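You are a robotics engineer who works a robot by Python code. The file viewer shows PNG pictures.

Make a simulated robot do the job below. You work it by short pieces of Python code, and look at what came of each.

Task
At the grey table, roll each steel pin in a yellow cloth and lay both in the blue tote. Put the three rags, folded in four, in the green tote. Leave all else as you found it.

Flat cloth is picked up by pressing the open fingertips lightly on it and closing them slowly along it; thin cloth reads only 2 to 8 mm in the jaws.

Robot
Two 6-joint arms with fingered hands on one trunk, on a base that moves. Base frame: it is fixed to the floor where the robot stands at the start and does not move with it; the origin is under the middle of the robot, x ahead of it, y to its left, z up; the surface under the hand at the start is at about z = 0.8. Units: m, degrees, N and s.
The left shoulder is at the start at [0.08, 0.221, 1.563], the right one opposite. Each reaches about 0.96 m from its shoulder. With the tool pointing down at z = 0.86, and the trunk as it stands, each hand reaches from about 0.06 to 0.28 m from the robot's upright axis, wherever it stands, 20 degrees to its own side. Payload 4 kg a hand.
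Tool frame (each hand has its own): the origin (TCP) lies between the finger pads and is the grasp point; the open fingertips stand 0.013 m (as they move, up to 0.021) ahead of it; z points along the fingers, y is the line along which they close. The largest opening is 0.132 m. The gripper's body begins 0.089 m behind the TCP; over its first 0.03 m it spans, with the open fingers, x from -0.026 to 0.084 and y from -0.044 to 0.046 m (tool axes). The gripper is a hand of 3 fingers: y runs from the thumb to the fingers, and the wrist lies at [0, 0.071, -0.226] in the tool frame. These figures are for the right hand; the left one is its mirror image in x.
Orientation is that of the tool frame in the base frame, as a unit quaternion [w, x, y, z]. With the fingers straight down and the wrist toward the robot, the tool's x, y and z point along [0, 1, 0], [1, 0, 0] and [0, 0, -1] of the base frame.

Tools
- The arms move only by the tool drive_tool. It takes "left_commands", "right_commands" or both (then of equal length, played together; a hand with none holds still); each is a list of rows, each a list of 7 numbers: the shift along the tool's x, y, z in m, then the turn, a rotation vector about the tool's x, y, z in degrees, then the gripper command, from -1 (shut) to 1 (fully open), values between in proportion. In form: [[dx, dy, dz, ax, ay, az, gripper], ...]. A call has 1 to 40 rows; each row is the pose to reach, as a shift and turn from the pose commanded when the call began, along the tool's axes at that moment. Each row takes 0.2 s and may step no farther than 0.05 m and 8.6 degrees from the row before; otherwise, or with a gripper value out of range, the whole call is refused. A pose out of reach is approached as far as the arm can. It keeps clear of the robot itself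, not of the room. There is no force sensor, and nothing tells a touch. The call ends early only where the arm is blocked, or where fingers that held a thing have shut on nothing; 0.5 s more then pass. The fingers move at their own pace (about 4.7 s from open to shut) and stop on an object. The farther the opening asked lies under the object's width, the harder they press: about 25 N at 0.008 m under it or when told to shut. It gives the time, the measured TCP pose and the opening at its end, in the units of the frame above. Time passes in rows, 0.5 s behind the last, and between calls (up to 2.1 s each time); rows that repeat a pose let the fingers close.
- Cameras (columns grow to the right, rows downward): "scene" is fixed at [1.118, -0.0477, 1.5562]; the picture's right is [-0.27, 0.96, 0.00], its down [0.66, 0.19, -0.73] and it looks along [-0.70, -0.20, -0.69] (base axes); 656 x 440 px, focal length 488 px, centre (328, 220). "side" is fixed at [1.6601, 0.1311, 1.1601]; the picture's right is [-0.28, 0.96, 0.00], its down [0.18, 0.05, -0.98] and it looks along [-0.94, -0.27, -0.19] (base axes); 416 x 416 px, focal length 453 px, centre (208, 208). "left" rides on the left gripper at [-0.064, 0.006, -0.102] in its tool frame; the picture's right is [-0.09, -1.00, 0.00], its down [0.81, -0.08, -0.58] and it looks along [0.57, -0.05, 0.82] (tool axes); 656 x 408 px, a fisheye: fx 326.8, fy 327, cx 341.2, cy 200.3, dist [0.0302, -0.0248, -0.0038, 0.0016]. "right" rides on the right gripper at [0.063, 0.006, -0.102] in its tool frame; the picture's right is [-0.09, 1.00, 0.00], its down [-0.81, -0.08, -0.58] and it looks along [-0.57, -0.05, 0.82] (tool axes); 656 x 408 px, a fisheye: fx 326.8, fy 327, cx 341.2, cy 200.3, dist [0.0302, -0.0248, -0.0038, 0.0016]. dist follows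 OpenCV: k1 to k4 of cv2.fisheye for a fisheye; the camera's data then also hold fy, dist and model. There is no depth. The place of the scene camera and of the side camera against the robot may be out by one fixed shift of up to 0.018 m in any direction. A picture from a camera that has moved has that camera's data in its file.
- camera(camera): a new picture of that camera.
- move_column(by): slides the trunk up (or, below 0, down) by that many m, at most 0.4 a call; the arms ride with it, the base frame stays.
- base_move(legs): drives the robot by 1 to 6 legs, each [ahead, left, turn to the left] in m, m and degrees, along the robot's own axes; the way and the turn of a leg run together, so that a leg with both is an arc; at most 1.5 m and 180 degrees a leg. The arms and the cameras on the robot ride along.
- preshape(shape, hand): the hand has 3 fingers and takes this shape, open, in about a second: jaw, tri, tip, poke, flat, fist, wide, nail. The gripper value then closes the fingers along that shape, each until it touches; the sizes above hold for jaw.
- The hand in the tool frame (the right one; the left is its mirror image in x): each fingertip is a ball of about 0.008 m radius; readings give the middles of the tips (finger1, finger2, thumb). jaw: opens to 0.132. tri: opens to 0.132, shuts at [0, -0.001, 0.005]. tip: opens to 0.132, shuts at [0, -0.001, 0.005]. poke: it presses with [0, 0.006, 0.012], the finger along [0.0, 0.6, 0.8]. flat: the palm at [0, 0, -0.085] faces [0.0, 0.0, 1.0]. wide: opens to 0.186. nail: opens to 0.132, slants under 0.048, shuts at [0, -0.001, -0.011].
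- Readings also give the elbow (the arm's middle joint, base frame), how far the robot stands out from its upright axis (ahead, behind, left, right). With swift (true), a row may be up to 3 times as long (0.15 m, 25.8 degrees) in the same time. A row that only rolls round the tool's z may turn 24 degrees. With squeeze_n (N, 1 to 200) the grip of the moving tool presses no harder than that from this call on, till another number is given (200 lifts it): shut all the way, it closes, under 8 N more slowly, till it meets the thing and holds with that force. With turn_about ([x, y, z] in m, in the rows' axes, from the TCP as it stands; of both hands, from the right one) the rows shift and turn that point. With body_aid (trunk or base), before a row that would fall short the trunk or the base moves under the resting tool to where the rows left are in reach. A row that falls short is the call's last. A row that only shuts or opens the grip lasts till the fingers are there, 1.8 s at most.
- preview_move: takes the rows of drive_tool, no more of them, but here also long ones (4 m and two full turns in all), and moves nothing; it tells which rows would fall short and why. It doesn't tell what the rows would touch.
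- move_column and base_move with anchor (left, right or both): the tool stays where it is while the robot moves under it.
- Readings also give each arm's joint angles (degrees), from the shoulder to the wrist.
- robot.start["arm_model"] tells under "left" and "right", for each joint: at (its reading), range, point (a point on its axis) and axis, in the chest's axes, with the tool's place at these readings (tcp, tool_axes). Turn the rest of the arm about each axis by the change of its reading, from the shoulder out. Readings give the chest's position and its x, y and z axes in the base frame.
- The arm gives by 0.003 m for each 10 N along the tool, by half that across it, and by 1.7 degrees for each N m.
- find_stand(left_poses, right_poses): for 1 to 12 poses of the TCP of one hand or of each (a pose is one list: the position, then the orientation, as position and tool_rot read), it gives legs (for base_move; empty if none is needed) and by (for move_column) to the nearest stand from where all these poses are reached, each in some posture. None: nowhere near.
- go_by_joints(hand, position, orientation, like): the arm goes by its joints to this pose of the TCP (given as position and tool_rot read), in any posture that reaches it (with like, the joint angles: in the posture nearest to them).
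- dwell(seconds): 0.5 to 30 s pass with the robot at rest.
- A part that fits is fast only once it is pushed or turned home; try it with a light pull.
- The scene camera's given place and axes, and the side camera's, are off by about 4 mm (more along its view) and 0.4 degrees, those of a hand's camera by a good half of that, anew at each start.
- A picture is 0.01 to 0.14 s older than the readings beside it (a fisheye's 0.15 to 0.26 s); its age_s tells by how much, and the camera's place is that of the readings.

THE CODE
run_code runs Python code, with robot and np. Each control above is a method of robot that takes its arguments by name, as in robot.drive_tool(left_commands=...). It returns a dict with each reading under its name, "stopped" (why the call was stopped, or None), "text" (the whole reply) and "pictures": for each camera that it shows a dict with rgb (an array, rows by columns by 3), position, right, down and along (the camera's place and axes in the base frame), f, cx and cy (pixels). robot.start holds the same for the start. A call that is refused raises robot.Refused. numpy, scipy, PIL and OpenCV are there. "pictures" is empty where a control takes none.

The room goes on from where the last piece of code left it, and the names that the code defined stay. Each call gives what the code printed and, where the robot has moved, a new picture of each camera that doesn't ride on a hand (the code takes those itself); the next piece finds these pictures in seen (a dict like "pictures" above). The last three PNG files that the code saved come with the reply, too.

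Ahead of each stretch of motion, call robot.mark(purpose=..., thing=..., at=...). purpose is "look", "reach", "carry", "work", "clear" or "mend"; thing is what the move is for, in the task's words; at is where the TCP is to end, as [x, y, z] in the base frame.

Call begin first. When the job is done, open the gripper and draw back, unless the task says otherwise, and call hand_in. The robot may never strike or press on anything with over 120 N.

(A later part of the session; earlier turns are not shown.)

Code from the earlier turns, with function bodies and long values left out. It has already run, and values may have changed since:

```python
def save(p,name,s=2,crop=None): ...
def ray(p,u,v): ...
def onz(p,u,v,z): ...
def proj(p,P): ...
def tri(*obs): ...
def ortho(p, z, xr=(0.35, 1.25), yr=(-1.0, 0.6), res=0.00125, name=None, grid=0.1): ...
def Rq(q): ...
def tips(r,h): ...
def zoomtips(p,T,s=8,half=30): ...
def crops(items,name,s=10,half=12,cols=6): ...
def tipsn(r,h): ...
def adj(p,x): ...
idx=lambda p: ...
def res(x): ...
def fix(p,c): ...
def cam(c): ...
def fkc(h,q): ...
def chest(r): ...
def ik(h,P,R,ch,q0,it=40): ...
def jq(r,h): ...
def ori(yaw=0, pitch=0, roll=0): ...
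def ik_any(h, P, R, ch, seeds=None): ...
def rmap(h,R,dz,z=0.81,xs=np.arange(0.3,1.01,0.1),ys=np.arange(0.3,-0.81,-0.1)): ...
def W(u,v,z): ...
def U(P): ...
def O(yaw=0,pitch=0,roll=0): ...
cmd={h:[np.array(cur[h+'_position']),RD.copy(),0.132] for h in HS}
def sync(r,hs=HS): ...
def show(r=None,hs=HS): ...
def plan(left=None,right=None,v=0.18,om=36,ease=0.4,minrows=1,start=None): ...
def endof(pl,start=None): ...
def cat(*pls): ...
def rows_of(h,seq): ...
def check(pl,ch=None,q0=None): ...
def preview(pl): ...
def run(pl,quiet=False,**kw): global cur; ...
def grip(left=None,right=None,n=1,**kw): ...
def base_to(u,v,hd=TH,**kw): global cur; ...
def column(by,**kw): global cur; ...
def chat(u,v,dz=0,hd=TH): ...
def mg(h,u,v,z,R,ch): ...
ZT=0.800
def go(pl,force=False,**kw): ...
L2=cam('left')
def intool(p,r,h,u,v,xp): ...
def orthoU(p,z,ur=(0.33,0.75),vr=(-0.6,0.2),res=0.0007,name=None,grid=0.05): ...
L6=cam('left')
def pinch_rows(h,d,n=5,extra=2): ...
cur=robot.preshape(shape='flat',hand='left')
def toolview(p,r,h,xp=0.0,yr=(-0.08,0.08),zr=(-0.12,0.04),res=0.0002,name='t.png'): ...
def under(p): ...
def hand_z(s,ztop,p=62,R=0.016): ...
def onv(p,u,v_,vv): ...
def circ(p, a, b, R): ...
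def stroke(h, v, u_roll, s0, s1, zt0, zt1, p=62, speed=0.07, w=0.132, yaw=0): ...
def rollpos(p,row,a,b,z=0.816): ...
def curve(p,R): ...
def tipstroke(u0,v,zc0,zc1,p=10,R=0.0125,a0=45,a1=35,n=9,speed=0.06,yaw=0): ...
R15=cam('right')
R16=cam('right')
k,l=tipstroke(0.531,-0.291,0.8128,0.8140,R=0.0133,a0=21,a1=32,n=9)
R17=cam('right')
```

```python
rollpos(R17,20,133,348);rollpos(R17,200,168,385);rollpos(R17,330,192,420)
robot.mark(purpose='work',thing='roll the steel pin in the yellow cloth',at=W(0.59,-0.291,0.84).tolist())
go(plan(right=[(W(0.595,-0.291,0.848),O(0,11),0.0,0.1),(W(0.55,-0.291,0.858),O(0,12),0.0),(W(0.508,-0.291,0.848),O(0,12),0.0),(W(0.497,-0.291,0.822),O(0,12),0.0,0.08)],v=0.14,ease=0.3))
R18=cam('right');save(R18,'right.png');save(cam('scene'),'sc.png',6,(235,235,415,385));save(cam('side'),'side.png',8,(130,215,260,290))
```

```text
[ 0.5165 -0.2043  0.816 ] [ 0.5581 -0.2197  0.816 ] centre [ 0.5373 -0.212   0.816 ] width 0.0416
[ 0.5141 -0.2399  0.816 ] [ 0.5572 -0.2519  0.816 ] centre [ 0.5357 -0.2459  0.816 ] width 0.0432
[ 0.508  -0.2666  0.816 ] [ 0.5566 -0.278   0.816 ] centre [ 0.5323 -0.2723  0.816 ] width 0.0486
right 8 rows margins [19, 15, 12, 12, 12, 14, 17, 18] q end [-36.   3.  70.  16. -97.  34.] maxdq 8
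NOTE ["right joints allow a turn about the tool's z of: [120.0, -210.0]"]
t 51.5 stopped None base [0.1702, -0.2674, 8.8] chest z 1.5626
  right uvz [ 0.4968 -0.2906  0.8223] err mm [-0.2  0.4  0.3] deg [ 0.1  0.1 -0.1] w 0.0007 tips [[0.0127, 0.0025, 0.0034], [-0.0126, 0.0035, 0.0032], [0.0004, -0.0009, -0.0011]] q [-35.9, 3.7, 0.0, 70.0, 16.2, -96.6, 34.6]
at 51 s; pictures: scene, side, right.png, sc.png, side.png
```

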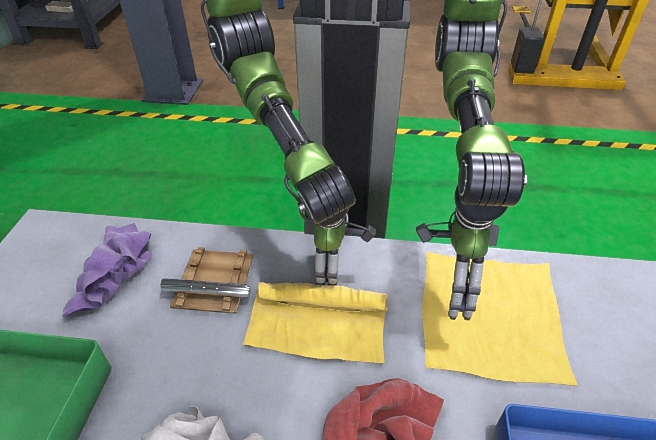

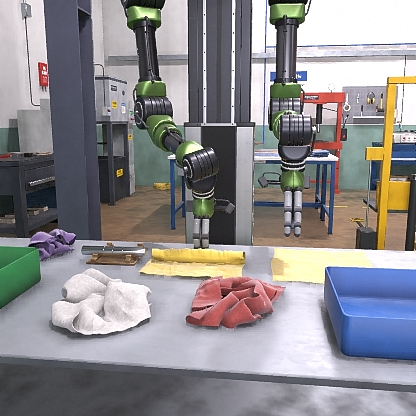

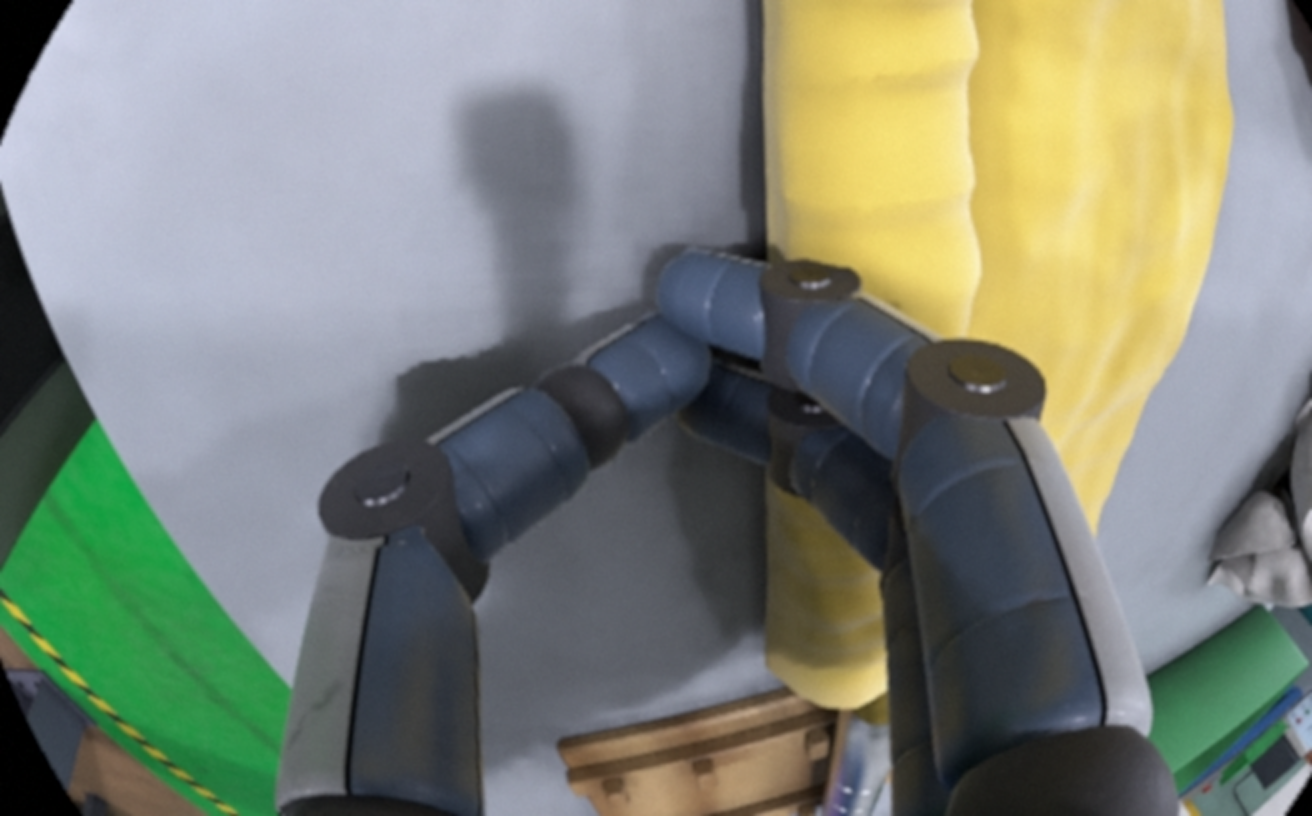

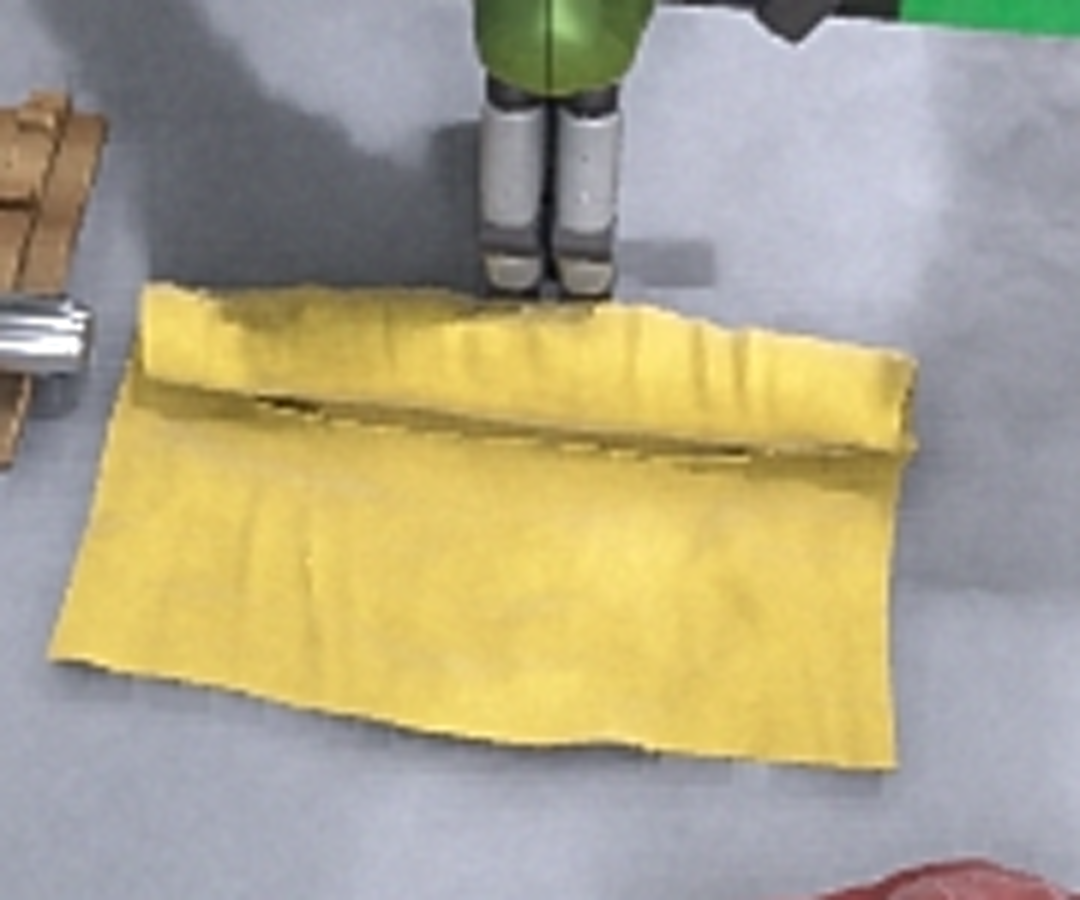

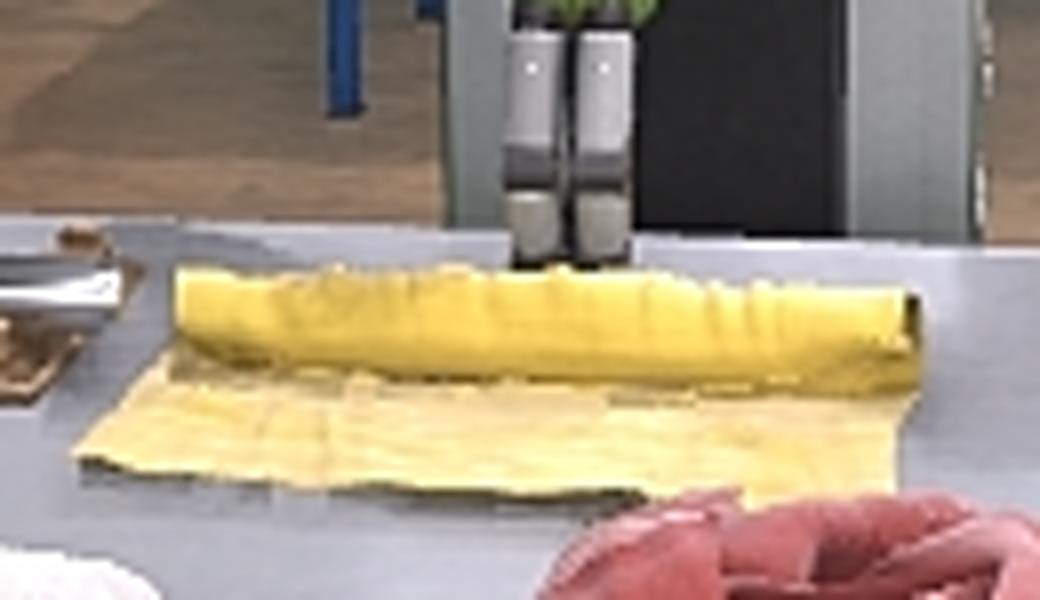

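```python
rollpos(R18,20,765,975);rollpos(R18,200,767,970)
def backstroke(u0,v,zc0,zc1,p=12,R=0.0133,zmin=0.817,a1=5,n=7,speed=0.055,yaw=0):
    ss,hs,al=curve(p,R);im=np.nanargmin(hs);i0=im
    while i0>0 and np.isfinite(hs[i0-1]) and zc0-hs[i0]>zmin:i0-=1
    i1=im
    while al[i1]>-a1:i1+=1
    s=ss[i0:i1+1];h=hs[i0:i1+1];l=np.r_[0,np.cumsum(np.hypot(np.diff(s),np.diff(h)))];keys=[]
    for f in np.linspace(0,1,n):
        L_=f*l[-1];keys.append((W(u0+L_-np.interp(L_,l,s),v,zc0+(zc1-zc0)*f-np.interp(L_,l,h)),O(yaw,p),0.0,speed))
    return keys,l[-1]
k,l=backstroke(0.533,-0.291,0.8125,0.8135);print(l,[U(kk[0])[[0,2]].round(4).tolist() for kk in k])
go(plan(right=k,ease=0.3))
R19=cam('right');save(R19,'right.png');save(cam('scene'),'sc.png',6,(235,235,415,385));save(cam('side'),'side.png',8,(130,215,260,290))
```

```text
[ 0.5187 -0.2316  0.816 ] [ 0.5602 -0.2315  0.816 ] centre [ 0.5394 -0.2315  0.816 ] width 0.0415
[ 0.5173 -0.2634  0.816 ] [ 0.5611 -0.2679  0.816 ] centre [ 0.5392 -0.2656  0.816 ] width 0.0438
0.037097306407336404 [[0.5026, 0.8168], [0.5131, 0.8215], [0.5235, 0.8261], [0.534, 0.8307], [0.5452, 0.8345], [0.5572, 0.8367], [0.5695, 0.8372]]
right 9 rows margins [18, 18, 18, 17, 16, 16, 16, 16, 16] q end [-30.  13.  61.  14. -98.  29.] maxdq 2
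NOTE ["right joints allow a turn about the tool's z of: [130.0, -200.0]"]
t 53.9 stopped None base [0.1702, -0.2674, 8.8] chest z 1.5626
  right uvz [ 0.5695 -0.2903  0.8381] err mm [-0.   0.7  0.9] deg [ 0.1  0.1 -0.1] w 0.0 tips [[0.0121, 0.0021, 0.0042], [-0.0123, 0.004, 0.0035], [0.0007, 0.001, 0.0012]] q [-30.3, 13.2, 0.0, 60.6, 14.0, -98.1, 29.4]
at 55 s; pictures: scene, side, right.png, sc.png, side.png
```

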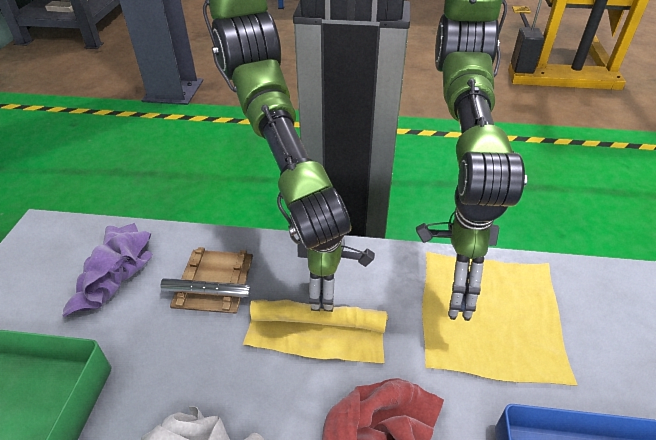

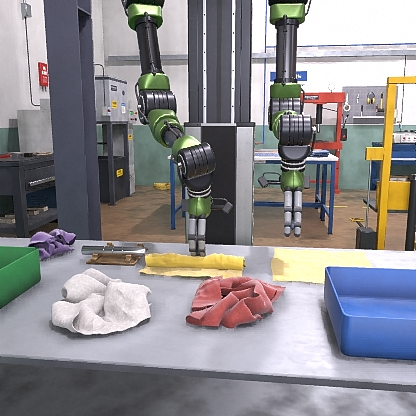

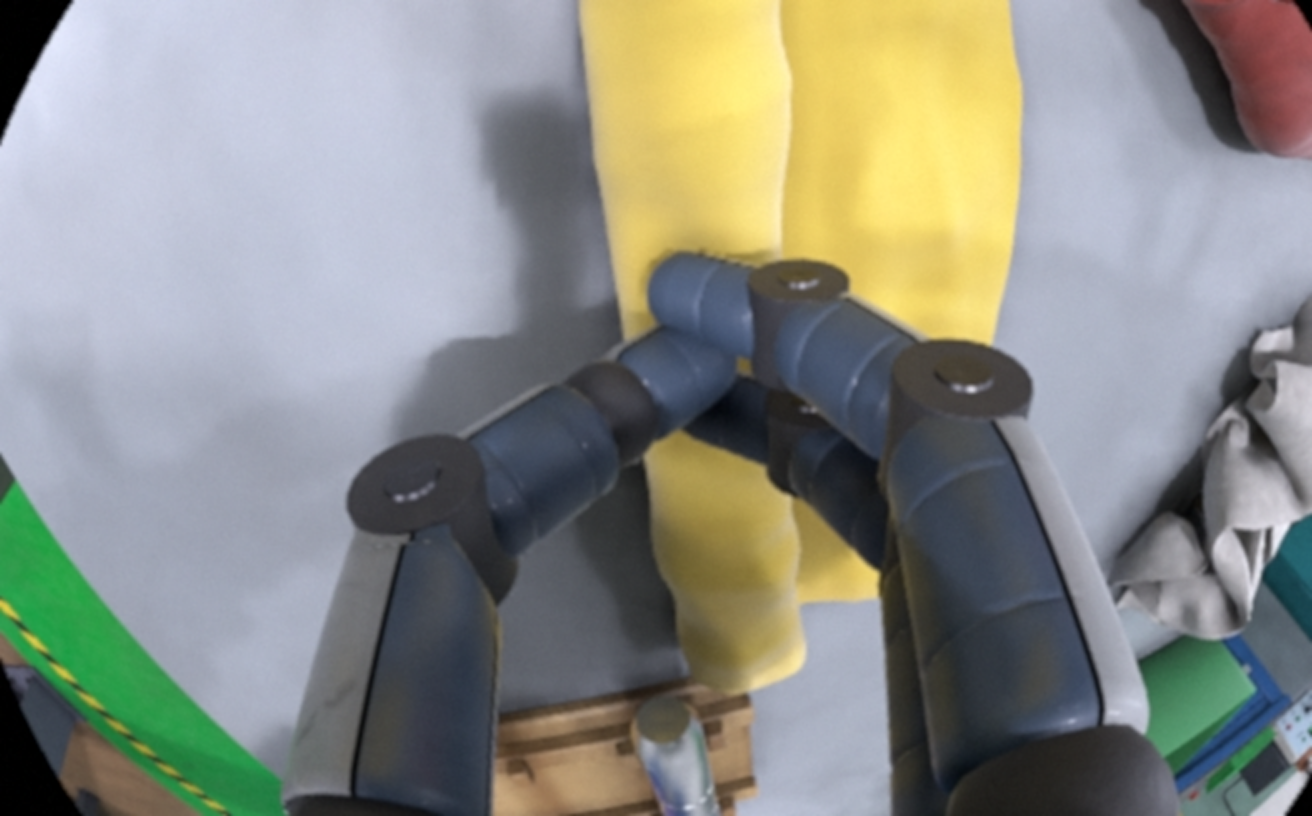

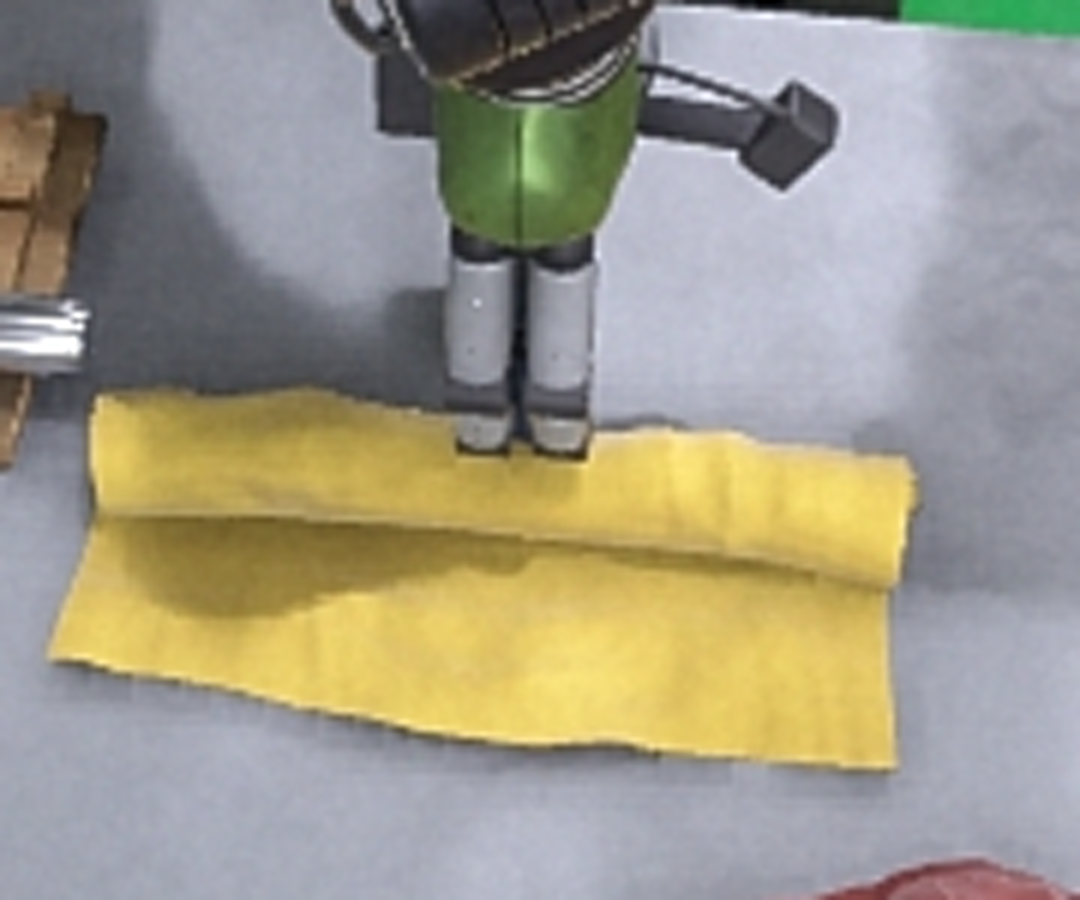

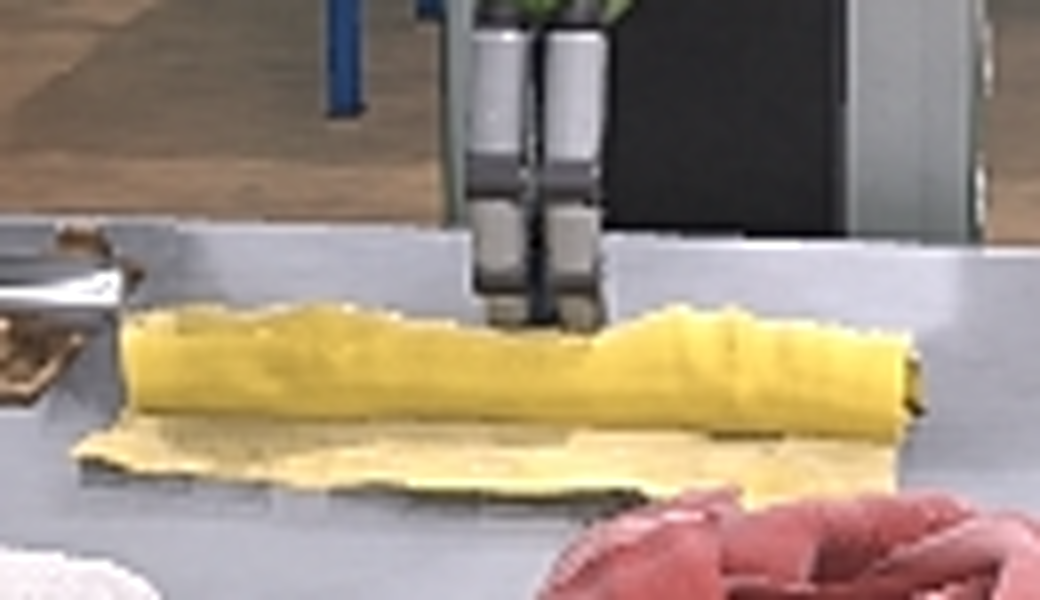

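```python
rollpos(R19,20,580,780);rollpos(R19,220,607,783);rollpos(R19,550,653,800)
def restroke(h,u0,v,p,zc=0.8125,**kw):
    k,l=backstroke(u0,v,zc,zc+0.001,p=p,**kw);c=U(cmd[h][0]);s=U(k[0][0])
    pre=[(W(c[0]-0.012,v,0.850),O(0,p),0.0,0.08),(W(s[0]-0.002,v,0.846),O(0,p),0.0,0.12),(W(s[0]-0.008,v,0.823),O(0,p),0.0,0.09)]
    return pre+k,l
k,l=restroke('right',0.578,-0.293,14);print(l,[U(kk[0])[[0,2]].round(4).tolist() for kk in k])
go(plan(right=k,ease=0.3))
R20=cam('right');save(R20,'right.png');save(cam('scene'),'sc.png',6,(235,235,415,385))
```

```text
[ 0.5627 -0.2285  0.816 ] [ 0.5997 -0.2321  0.816 ] centre [ 0.5812 -0.2303  0.816 ] width 0.037
[ 0.5624 -0.2674  0.816 ] [ 0.5984 -0.2732  0.816 ] centre [ 0.5804 -0.2703  0.816 ] width 0.0361
[ 0.5603 -0.3606  0.816 ] [ 0.6033 -0.3752  0.816 ] centre [ 0.5818 -0.3679  0.816 ] width 0.0431
0.03633005671825425 [[0.5575, 0.85], [0.5464, 0.846], [0.5404, 0.823], [0.5484, 0.8168], [0.5585, 0.8215], [0.5686, 0.8262], [0.5787, 0.8308], [0.5897, 0.8345], [0.6014, 0.8367], [0.6135, 0.8371]]
right 12 rows margins [15, 15, 17, 20, 21, 20, 20, 19, 19, 19, 20, 20] q end [-28.  19.  52.  12. -94.  26.] maxdq 5
NOTE ["right joints allow a turn about the tool's z of: [130.0, -200.0]"]
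t 60.1 stopped None base [0.1702, -0.2674, 8.8] chest z 1.5626
  right uvz [ 0.6134 -0.292   0.8394] err mm [-0.2  1.   2.3] deg [ 0.1 -0.   0. ] w 0.0 tips [[0.012, 0.0014, 0.0027], [-0.0123, 0.004, 0.0035], [0.0007, 0.001, 0.0012]] q [-28.0, 19.2, 0.0, 52.3, 11.9, -94.5, 26.6]
at 60 s; pictures: scene, side, right.png, sc.png
```

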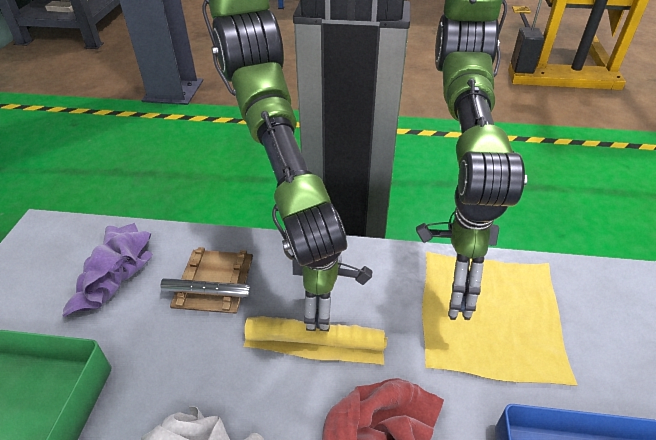

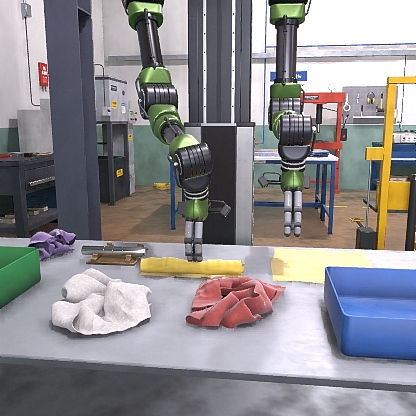

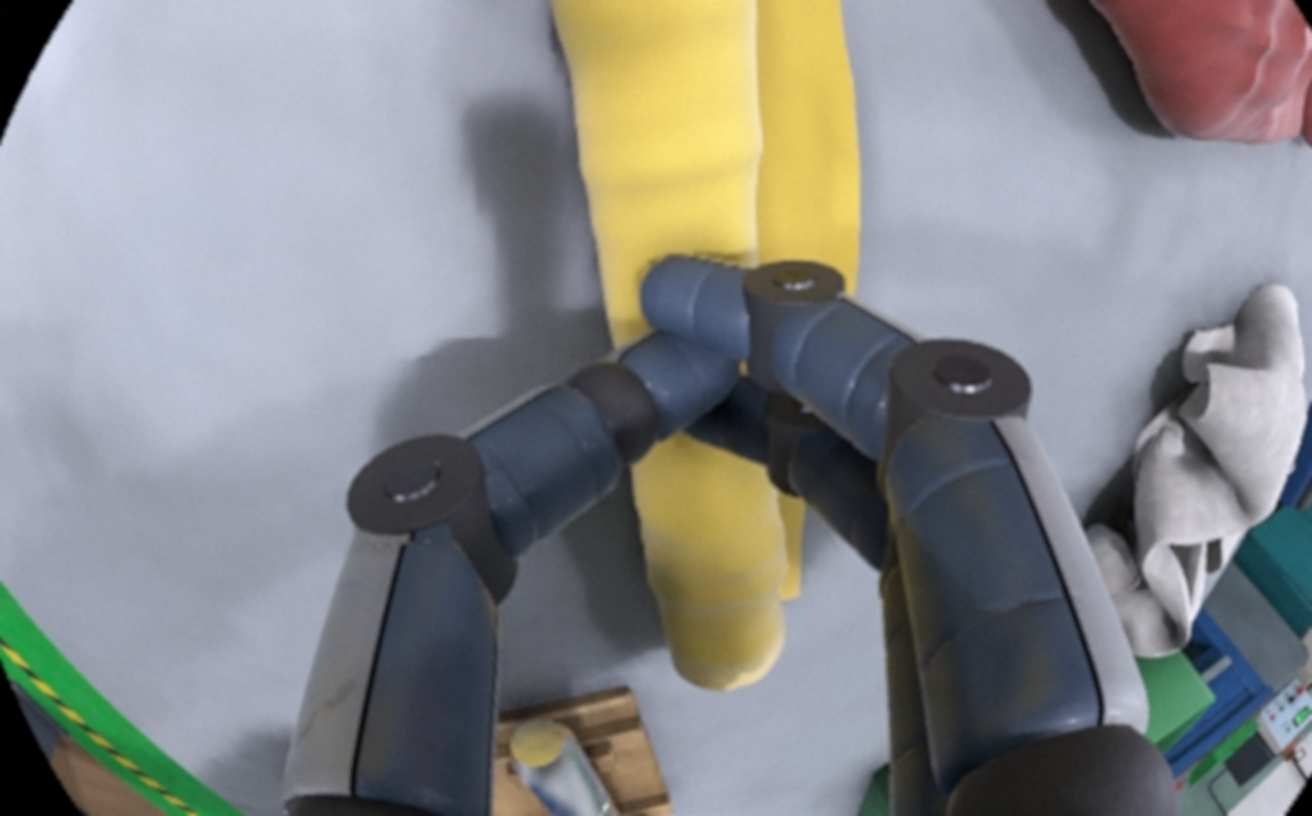

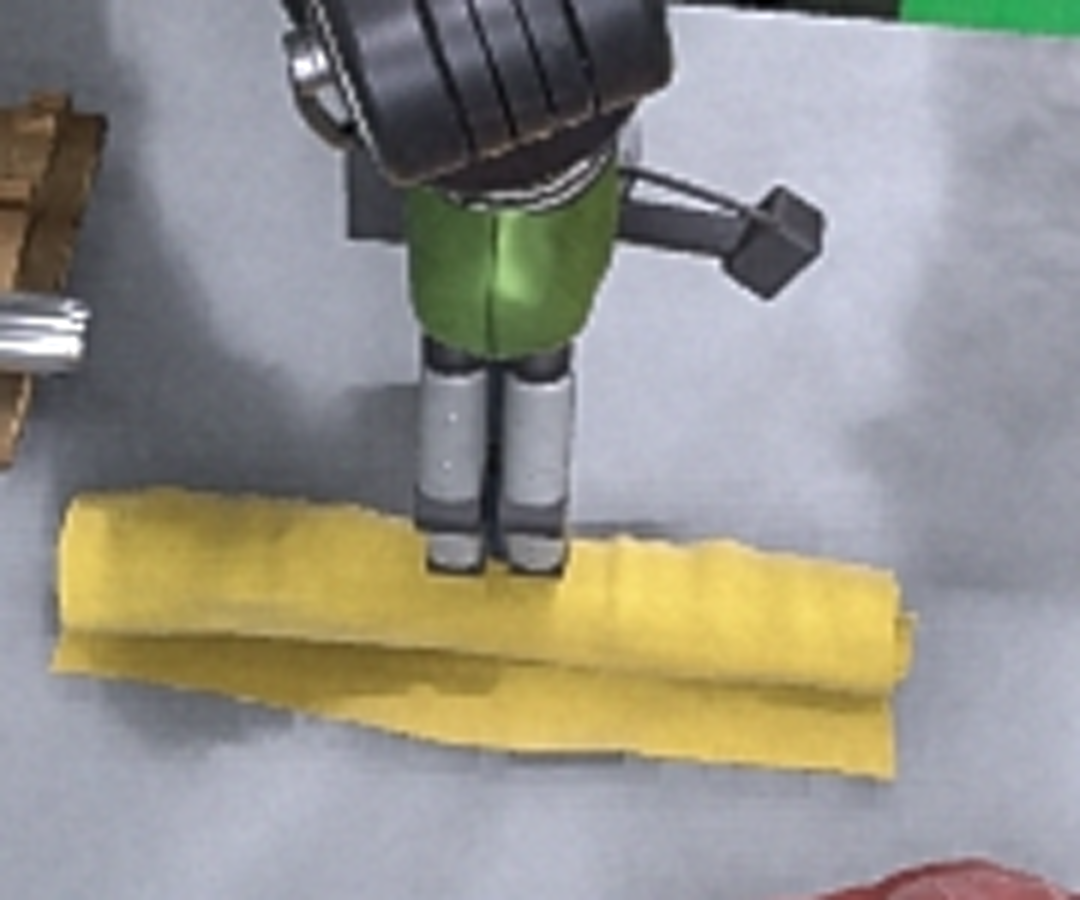

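```python
rollpos(R20,20,555,756);rollpos(R20,220,590,756);rollpos(R20,550,646,783)
k,l=restroke('right',0.620,-0.294,17,zc=0.8135);print(l,[U(kk[0])[[0,2]].round(4).tolist() for kk in k])
robot.mark(purpose='work',thing='roll the steel pin in the yellow cloth',at=k[-1][0].tolist())
go(plan(right=k,ease=0.3))
R21=cam('right');save(R21,'right.png');save(cam('scene'),'sc.png',6,(235,265,415,395));save(cam('side'),'side.png',8,(130,215,260,290))
```

```text
[ 0.6028 -0.2295  0.816 ] [ 0.6401 -0.2337  0.816 ] centre [ 0.6215 -0.2316  0.816 ] width 0.0373
[ 0.6037 -0.2689  0.816 ] [ 0.6378 -0.2749  0.816 ] centre [ 0.6207 -0.2719  0.816 ] width 0.0341
[ 0.6031 -0.363   0.816 ] [ 0.6436 -0.3781  0.816 ] centre [ 0.6233 -0.3705  0.816 ] width 0.0405
0.03663534623370359 [[0.6015, 0.85], [0.5888, 0.846], [0.5828, 0.823], [0.5908, 0.817], [0.6007, 0.8219], [0.6107, 0.8268], [0.6208, 0.8316], [0.6318, 0.8353], [0.6437, 0.8375], [0.6558, 0.838]]
right 12 rows margins [19, 18, 20, 23, 25, 24, 24, 24, 24, 24, 25, 26] q end [-26.  25.  43.  10. -89.  24.] maxdq 7
NOTE ["right joints allow a turn about the tool's z of: [130.0, -200.0]"]
t 63.2 stopped None base [0.1702, -0.2674, 8.8] chest z 1.5626
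  right uvz [ 0.6569 -0.2929  0.8406] err mm [1.1 1.1 2.6] deg [-0.  -0.1 -0. ] w 0.0 tips [[0.0117, 0.0018, 0.0042], [-0.0122, 0.0026, 0.0031], [0.0001, 0.0014, 0.0012]] q [-26.3, 25.1, 0.0, 43.2, 9.9, -89.0, 24.3]
at 63 s; pictures: scene, side, right.png, sc.png, side.png
```

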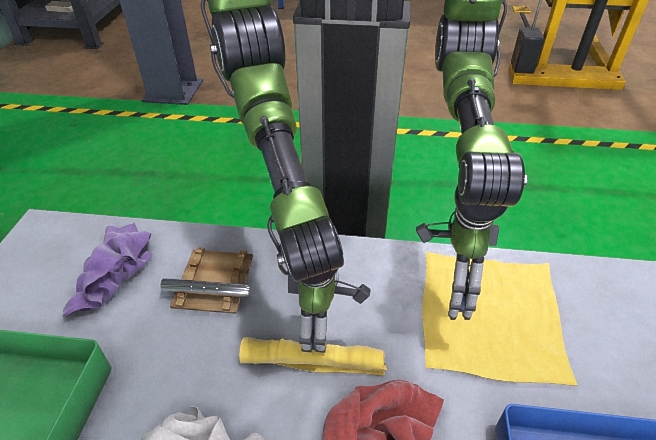

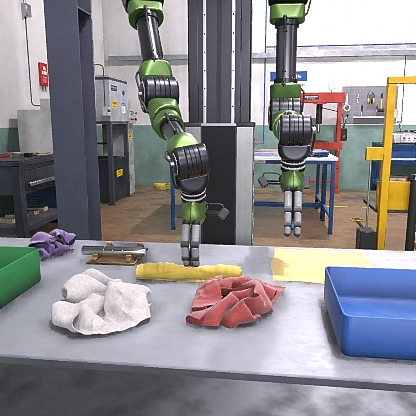

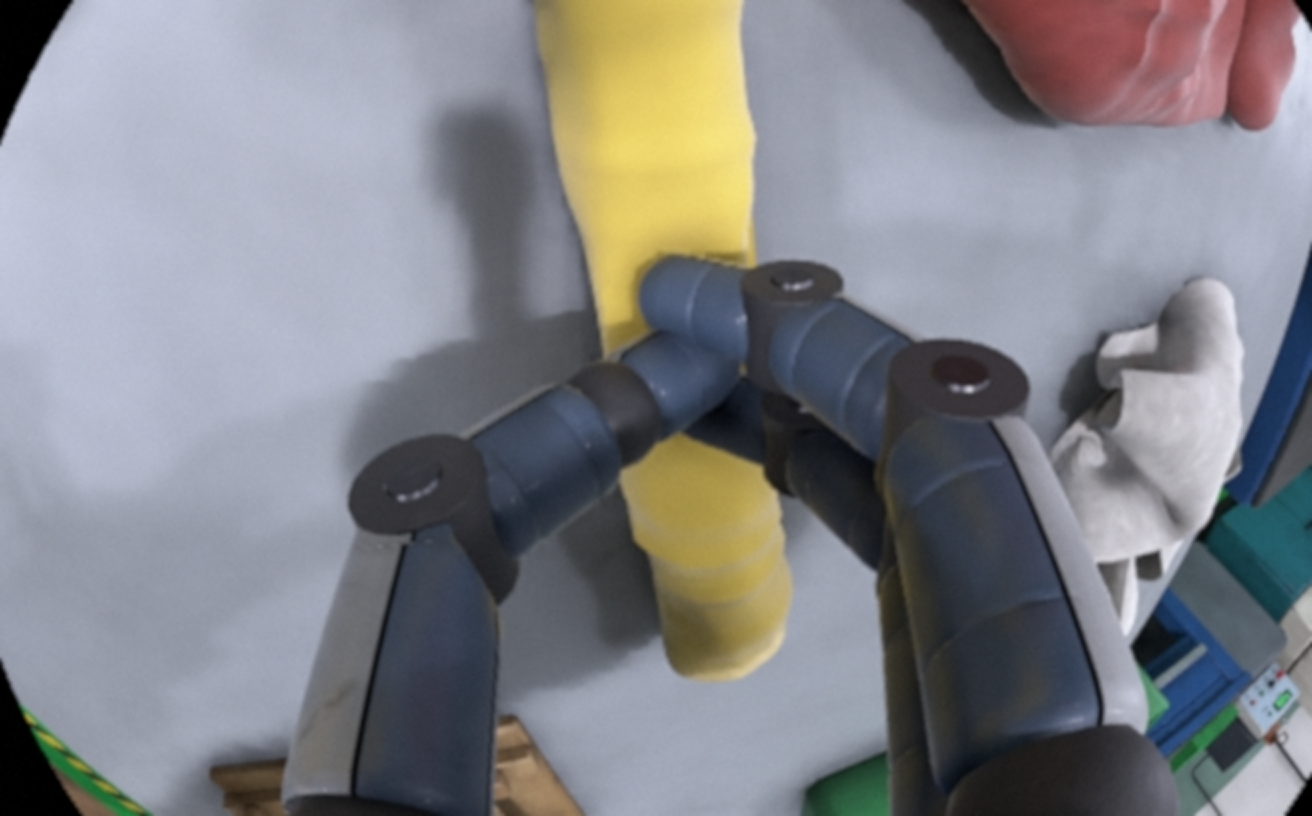

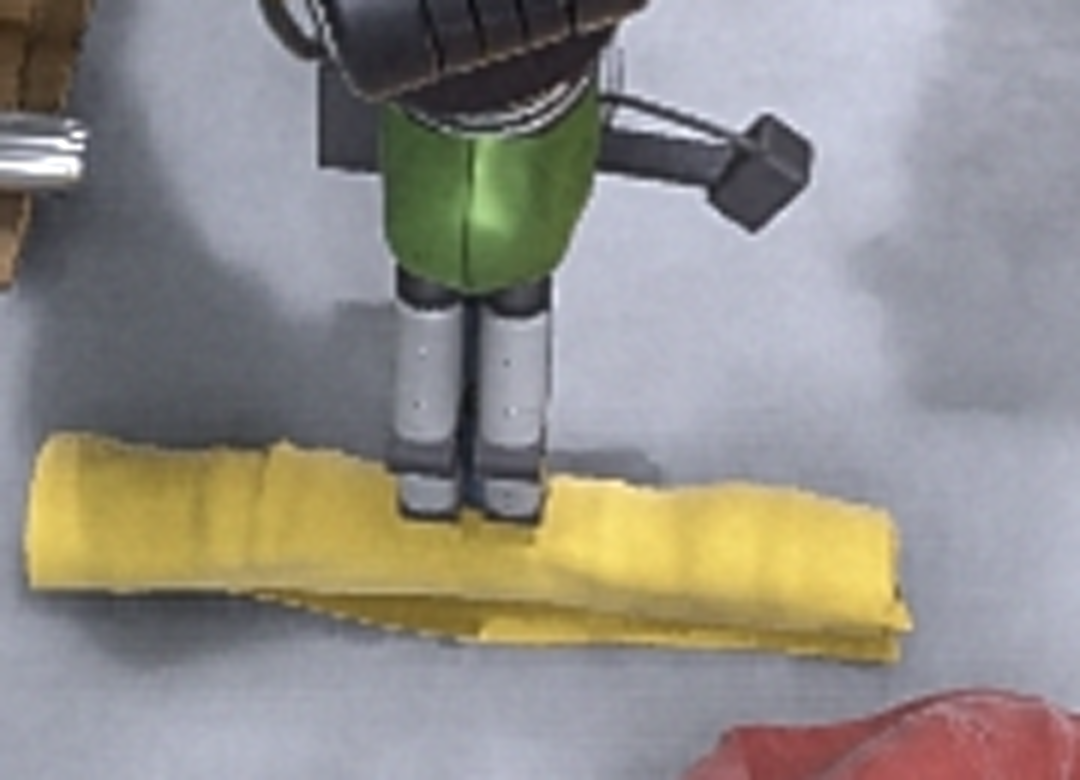

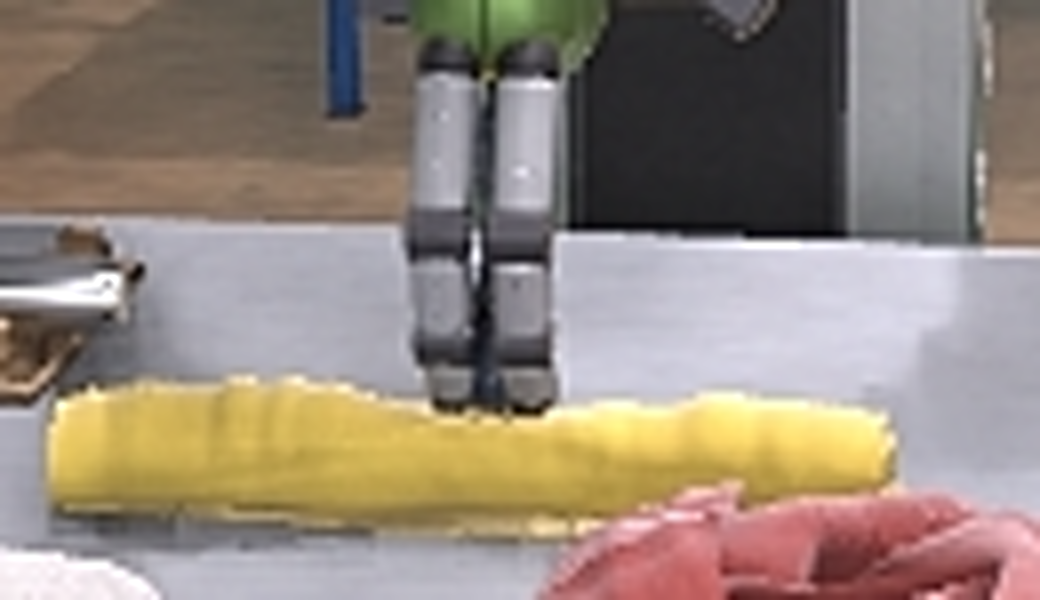

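```python
S21=cam('scene');D21=cam('side')
rollpos(R21,20,536,742);rollpos(R21,220,578,752);rollpos(R21,560,652,783)
print('ends',U(onz(S21,235+28/6,265+530/6,0.818)),U(onz(S21,235+897/6,265+580/6,0.818)))
save(S21,'sc.png',4,(270,0,440,120));save(D21,'side.png',5,(180,100,280,160))
print(U(tri((S21,299,25),(D21,195,124))[0]),U(tri((S21,409,31),(D21,257,124))[0]))
print('tote label etc',U(onz(L2,90,342,ZT)),U(onz(L2,107,317,ZT)))
for bu in (0.2,0.22):
  for dz in (0,-0.06,-0.12):
    ch=chat(bu,0.026,dz)
    print(bu,dz,'tote',[mg('left',u,0.19,z,O(0,p),ch) for u,z,p in((0.74,0.91,30),(0.84,0.825,20),(0.84,0.825,25),(0.90,0.825,22),(0.90,0.825,28))],
      'place2',[mg('right',0.47,0.026,z,O(0,p),ch) for z,p in((0.816,1),(0.85,6))],'flap',[mg('right',u,0.026-0.104,z,O(0,p),ch) for u,z,p in((0.41,0.815,0),(0.45,0.85,4))])
```

```text
[ 0.6443 -0.23    0.816 ] [ 0.6831 -0.2347  0.816 ] centre [ 0.6637 -0.2324  0.816 ] width 0.0388
[ 0.6462 -0.2697  0.816 ] [ 0.6827 -0.2769  0.816 ] centre [ 0.6644 -0.2733  0.816 ] width 0.0365
[ 0.649  -0.3696  0.816 ] [ 0.6896 -0.3875  0.816 ] centre [ 0.6693 -0.3785  0.816 ] width 0.0406
ends [ 0.67474608 -0.4225628   0.818     ] [ 0.66164858 -0.17399203  0.818     ]
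[ 0.09808026 -0.38483502  1.1559    ] [ 0.0991161 -0.1643986  1.1552   ]
tote label etc [1.01198488 0.65607192 0.8       ] [0.75750518 0.36728255 0.8       ]
0.2 0 tote [17, None, None, None, None] place2 [13, 11] flap [10, 6]
0.2 -0.06 tote [7, 24, 25, None, None] place2 [3, 2] flap [1, -3]
0.2 -0.12 tote [-2, 10, 13, 23, 23] place2 [-5, -6] flap [-7, -12]
0.22 0 tote [16, None, 24, None, None] place2 [14, 12] flap [11, 7]
0.22 -0.06 tote [6, 20, 23, None, 28] place2 [4, 3] flap [2, -1]
0.22 -0.12 tote [-3, 8, 11, 17, 20] place2 [-4, -5] flap [-5, -10]
at 63 s; pictures: sc.png, side.png
```

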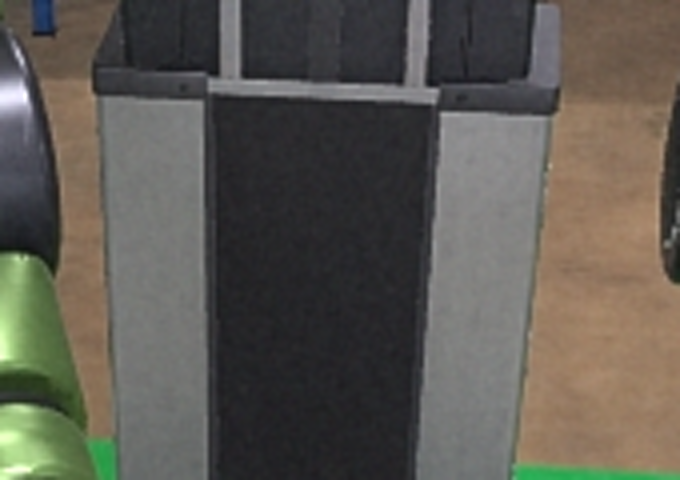

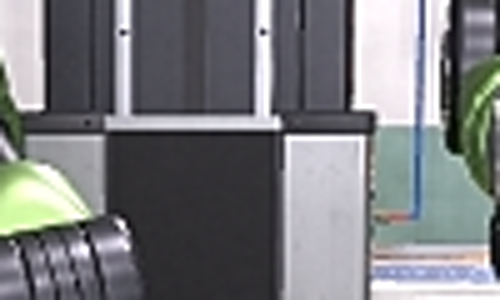

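```python
print(U(tri((S21,323.3,23.8),(D21,201.4,126.2))[0]),U(tri((S21,379.3,26),(D21,235.8,126.4))[0]))
for z in (0,0.1,0.2,0.3): print('seen free to',z,U(onz(L2,333,20,z)).round(3),U(onz(L2,322,170,z)).round(3))
print('crossbar',onv(L2,333,205,0.436),onv(L2,322,203,0.436))
print('base plate',[U(tri((L2,585,95),(L6,546,122.5))[0])])
for bu in (0.25,0.28):
  for dz in (0,-0.03,-0.06):
    ch=chat(bu,0.026,dz)
    print(bu,dz,'tote',[mg('left',u,0.19,z,O(0,p),ch) for u,z,p in((0.74,0.91,30),(0.83,0.825,15),(0.83,0.825,22),(0.89,0.825,22),(0.89,0.825,28))],
      'place2',[mg('right',0.47,0.026,z,O(0,p),ch) for z,p in((0.816,1),(0.85,6))],'flap',[mg('right',u,0.026-0.104,z,O(0,p),ch) for u,z,p in((0.41,0.815,0),(0.45,0.85,4))])
ch=chest(cur)
print([mg('left',0.665,-0.296,0.82,O(0,p),ch) for p in (10,13,16,20)])
```

```text
[ 0.06584407 -0.35252298  1.1476    ] [ 0.06391185 -0.2323123   1.1475    ]
seen free to 0 [ 0.542 -0.077  0.   ] [0.538 0.436 0.   ]
seen free to 0.1 [ 0.517 -0.084  0.1  ] [0.514 0.377 0.1  ]
seen free to 0.2 [ 0.492 -0.091  0.2  ] [0.489 0.318 0.2  ]
seen free to 0.3 [ 0.468 -0.097  0.3  ] [0.465 0.259 0.3  ]
crossbar [0.44965758 0.436      0.19158044] [0.48383208 0.436      0.19323375]
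base plate [array([-0.12780951, -0.05428599,  0.2326    ])]
0.25 0 tote [16, 25, 30, None, None] place2 [15, 14] flap [14, 9]
0.25 -0.03 tote [11, 20, 23, 21, 35] place2 [11, 10] flap [10, 5]
0.25 -0.06 tote [6, 12, 17, 24, 27] place2 [6, 5] flap [6, 0]
0.28 0 tote [16, 23, 27, 23, 37] place2 [18, 17] flap [18, 12]
0.28 -0.03 tote [11, 16, 20, 27, 30] place2 [13, 12] flap [14, 8]
0.28 -0.06 tote [6, 9, 14, 20, 24] place2 [9, 8] flap [10, 4]
[None, None, None, 27]
at 63 s; pictures: none, as the robot has not moved
```

```python
robot.mark(purpose='reach',thing='rolled pin (left) and second steel pin (right)',at=W(0.664,-0.296,0.822).tolist())
cur=robot.preshape(shape='jaw',hand='left');cmd['left'][2]=0.132
RL=O(3,19.5);C=W(0.6655,-0.296,0.8165)
pl=plan(left=[(W(0.60,-0.08,0.908),O(0,24),0.05),(W(0.63,-0.17,0.895),O(1,23),0.05),(W(0.648,-0.285,0.872),O(3,21),0.05),(C-0.047*RL[:,2],O(3,20),0.05,0.05)],
        right=[(W(0.648,-0.298,0.862),O(0,17),0.046,0.08),(W(0.59,-0.42,0.885),O(1,17),0.046),(W(0.545,-0.513,0.876),O(2.3,14),0.046),(W(0.544,-0.519,0.865),O(2.3,12),0.046,0.05)],v=0.12)
go(pl)
L22=cam('left');R22=cam('right');save(L22,'left.png');save(R22,'right.png')
```

```text
left 16 rows margins [9, 9, 9, 9, 10, 10, 11, 12, 12, 14, 15, 17, 19, 21, 22, 22] q end [-28.  20.  55.  10. -92.  30.] maxdq 5
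right 16 rows margins [24, 21, 18, 15, 12, 10, 8, 7, 6, 5, 5, 5, 4, 4, 4, 5] q end [   1.   -3.   84.   -2. -110.   -4.] maxdq 6
NOTE ["left joints allow a turn about the tool's z of: [200.0, -130.0]", "right joints allow a turn about the tool's z of: [170.0, -160.0]"]
t 68.1 stopped None base [0.1702, -0.2674, 8.8] chest z 1.5625
  left uvz [ 0.6492 -0.2972  0.8609] err mm [-0.7 -0.4  0.1] deg [ 0.1 -0.1  0. ] w 0.0504 tips [[-0.0126, 0.0332, 0.0062], [0.0112, 0.0329, 0.006], [0.0005, -0.034, 0.0043]] q [-27.9, 19.5, 0.0, 55.8, 10.0, -92.4, 29.8]
  right uvz [ 0.5437 -0.5193  0.8651] err mm [-0.3 -0.3  0.1] deg [0.1 0.  0. ] w 0.0454 tips [[0.0116, 0.0317, 0.0047], [-0.0125, 0.0312, 0.005], [-0.0007, -0.0315, 0.0038]] q [0.6, -2.7, 0.0, 84.8, -1.5, -109.9, -3.0]
at 68 s; pictures: scene, side, left.png, right.png
```

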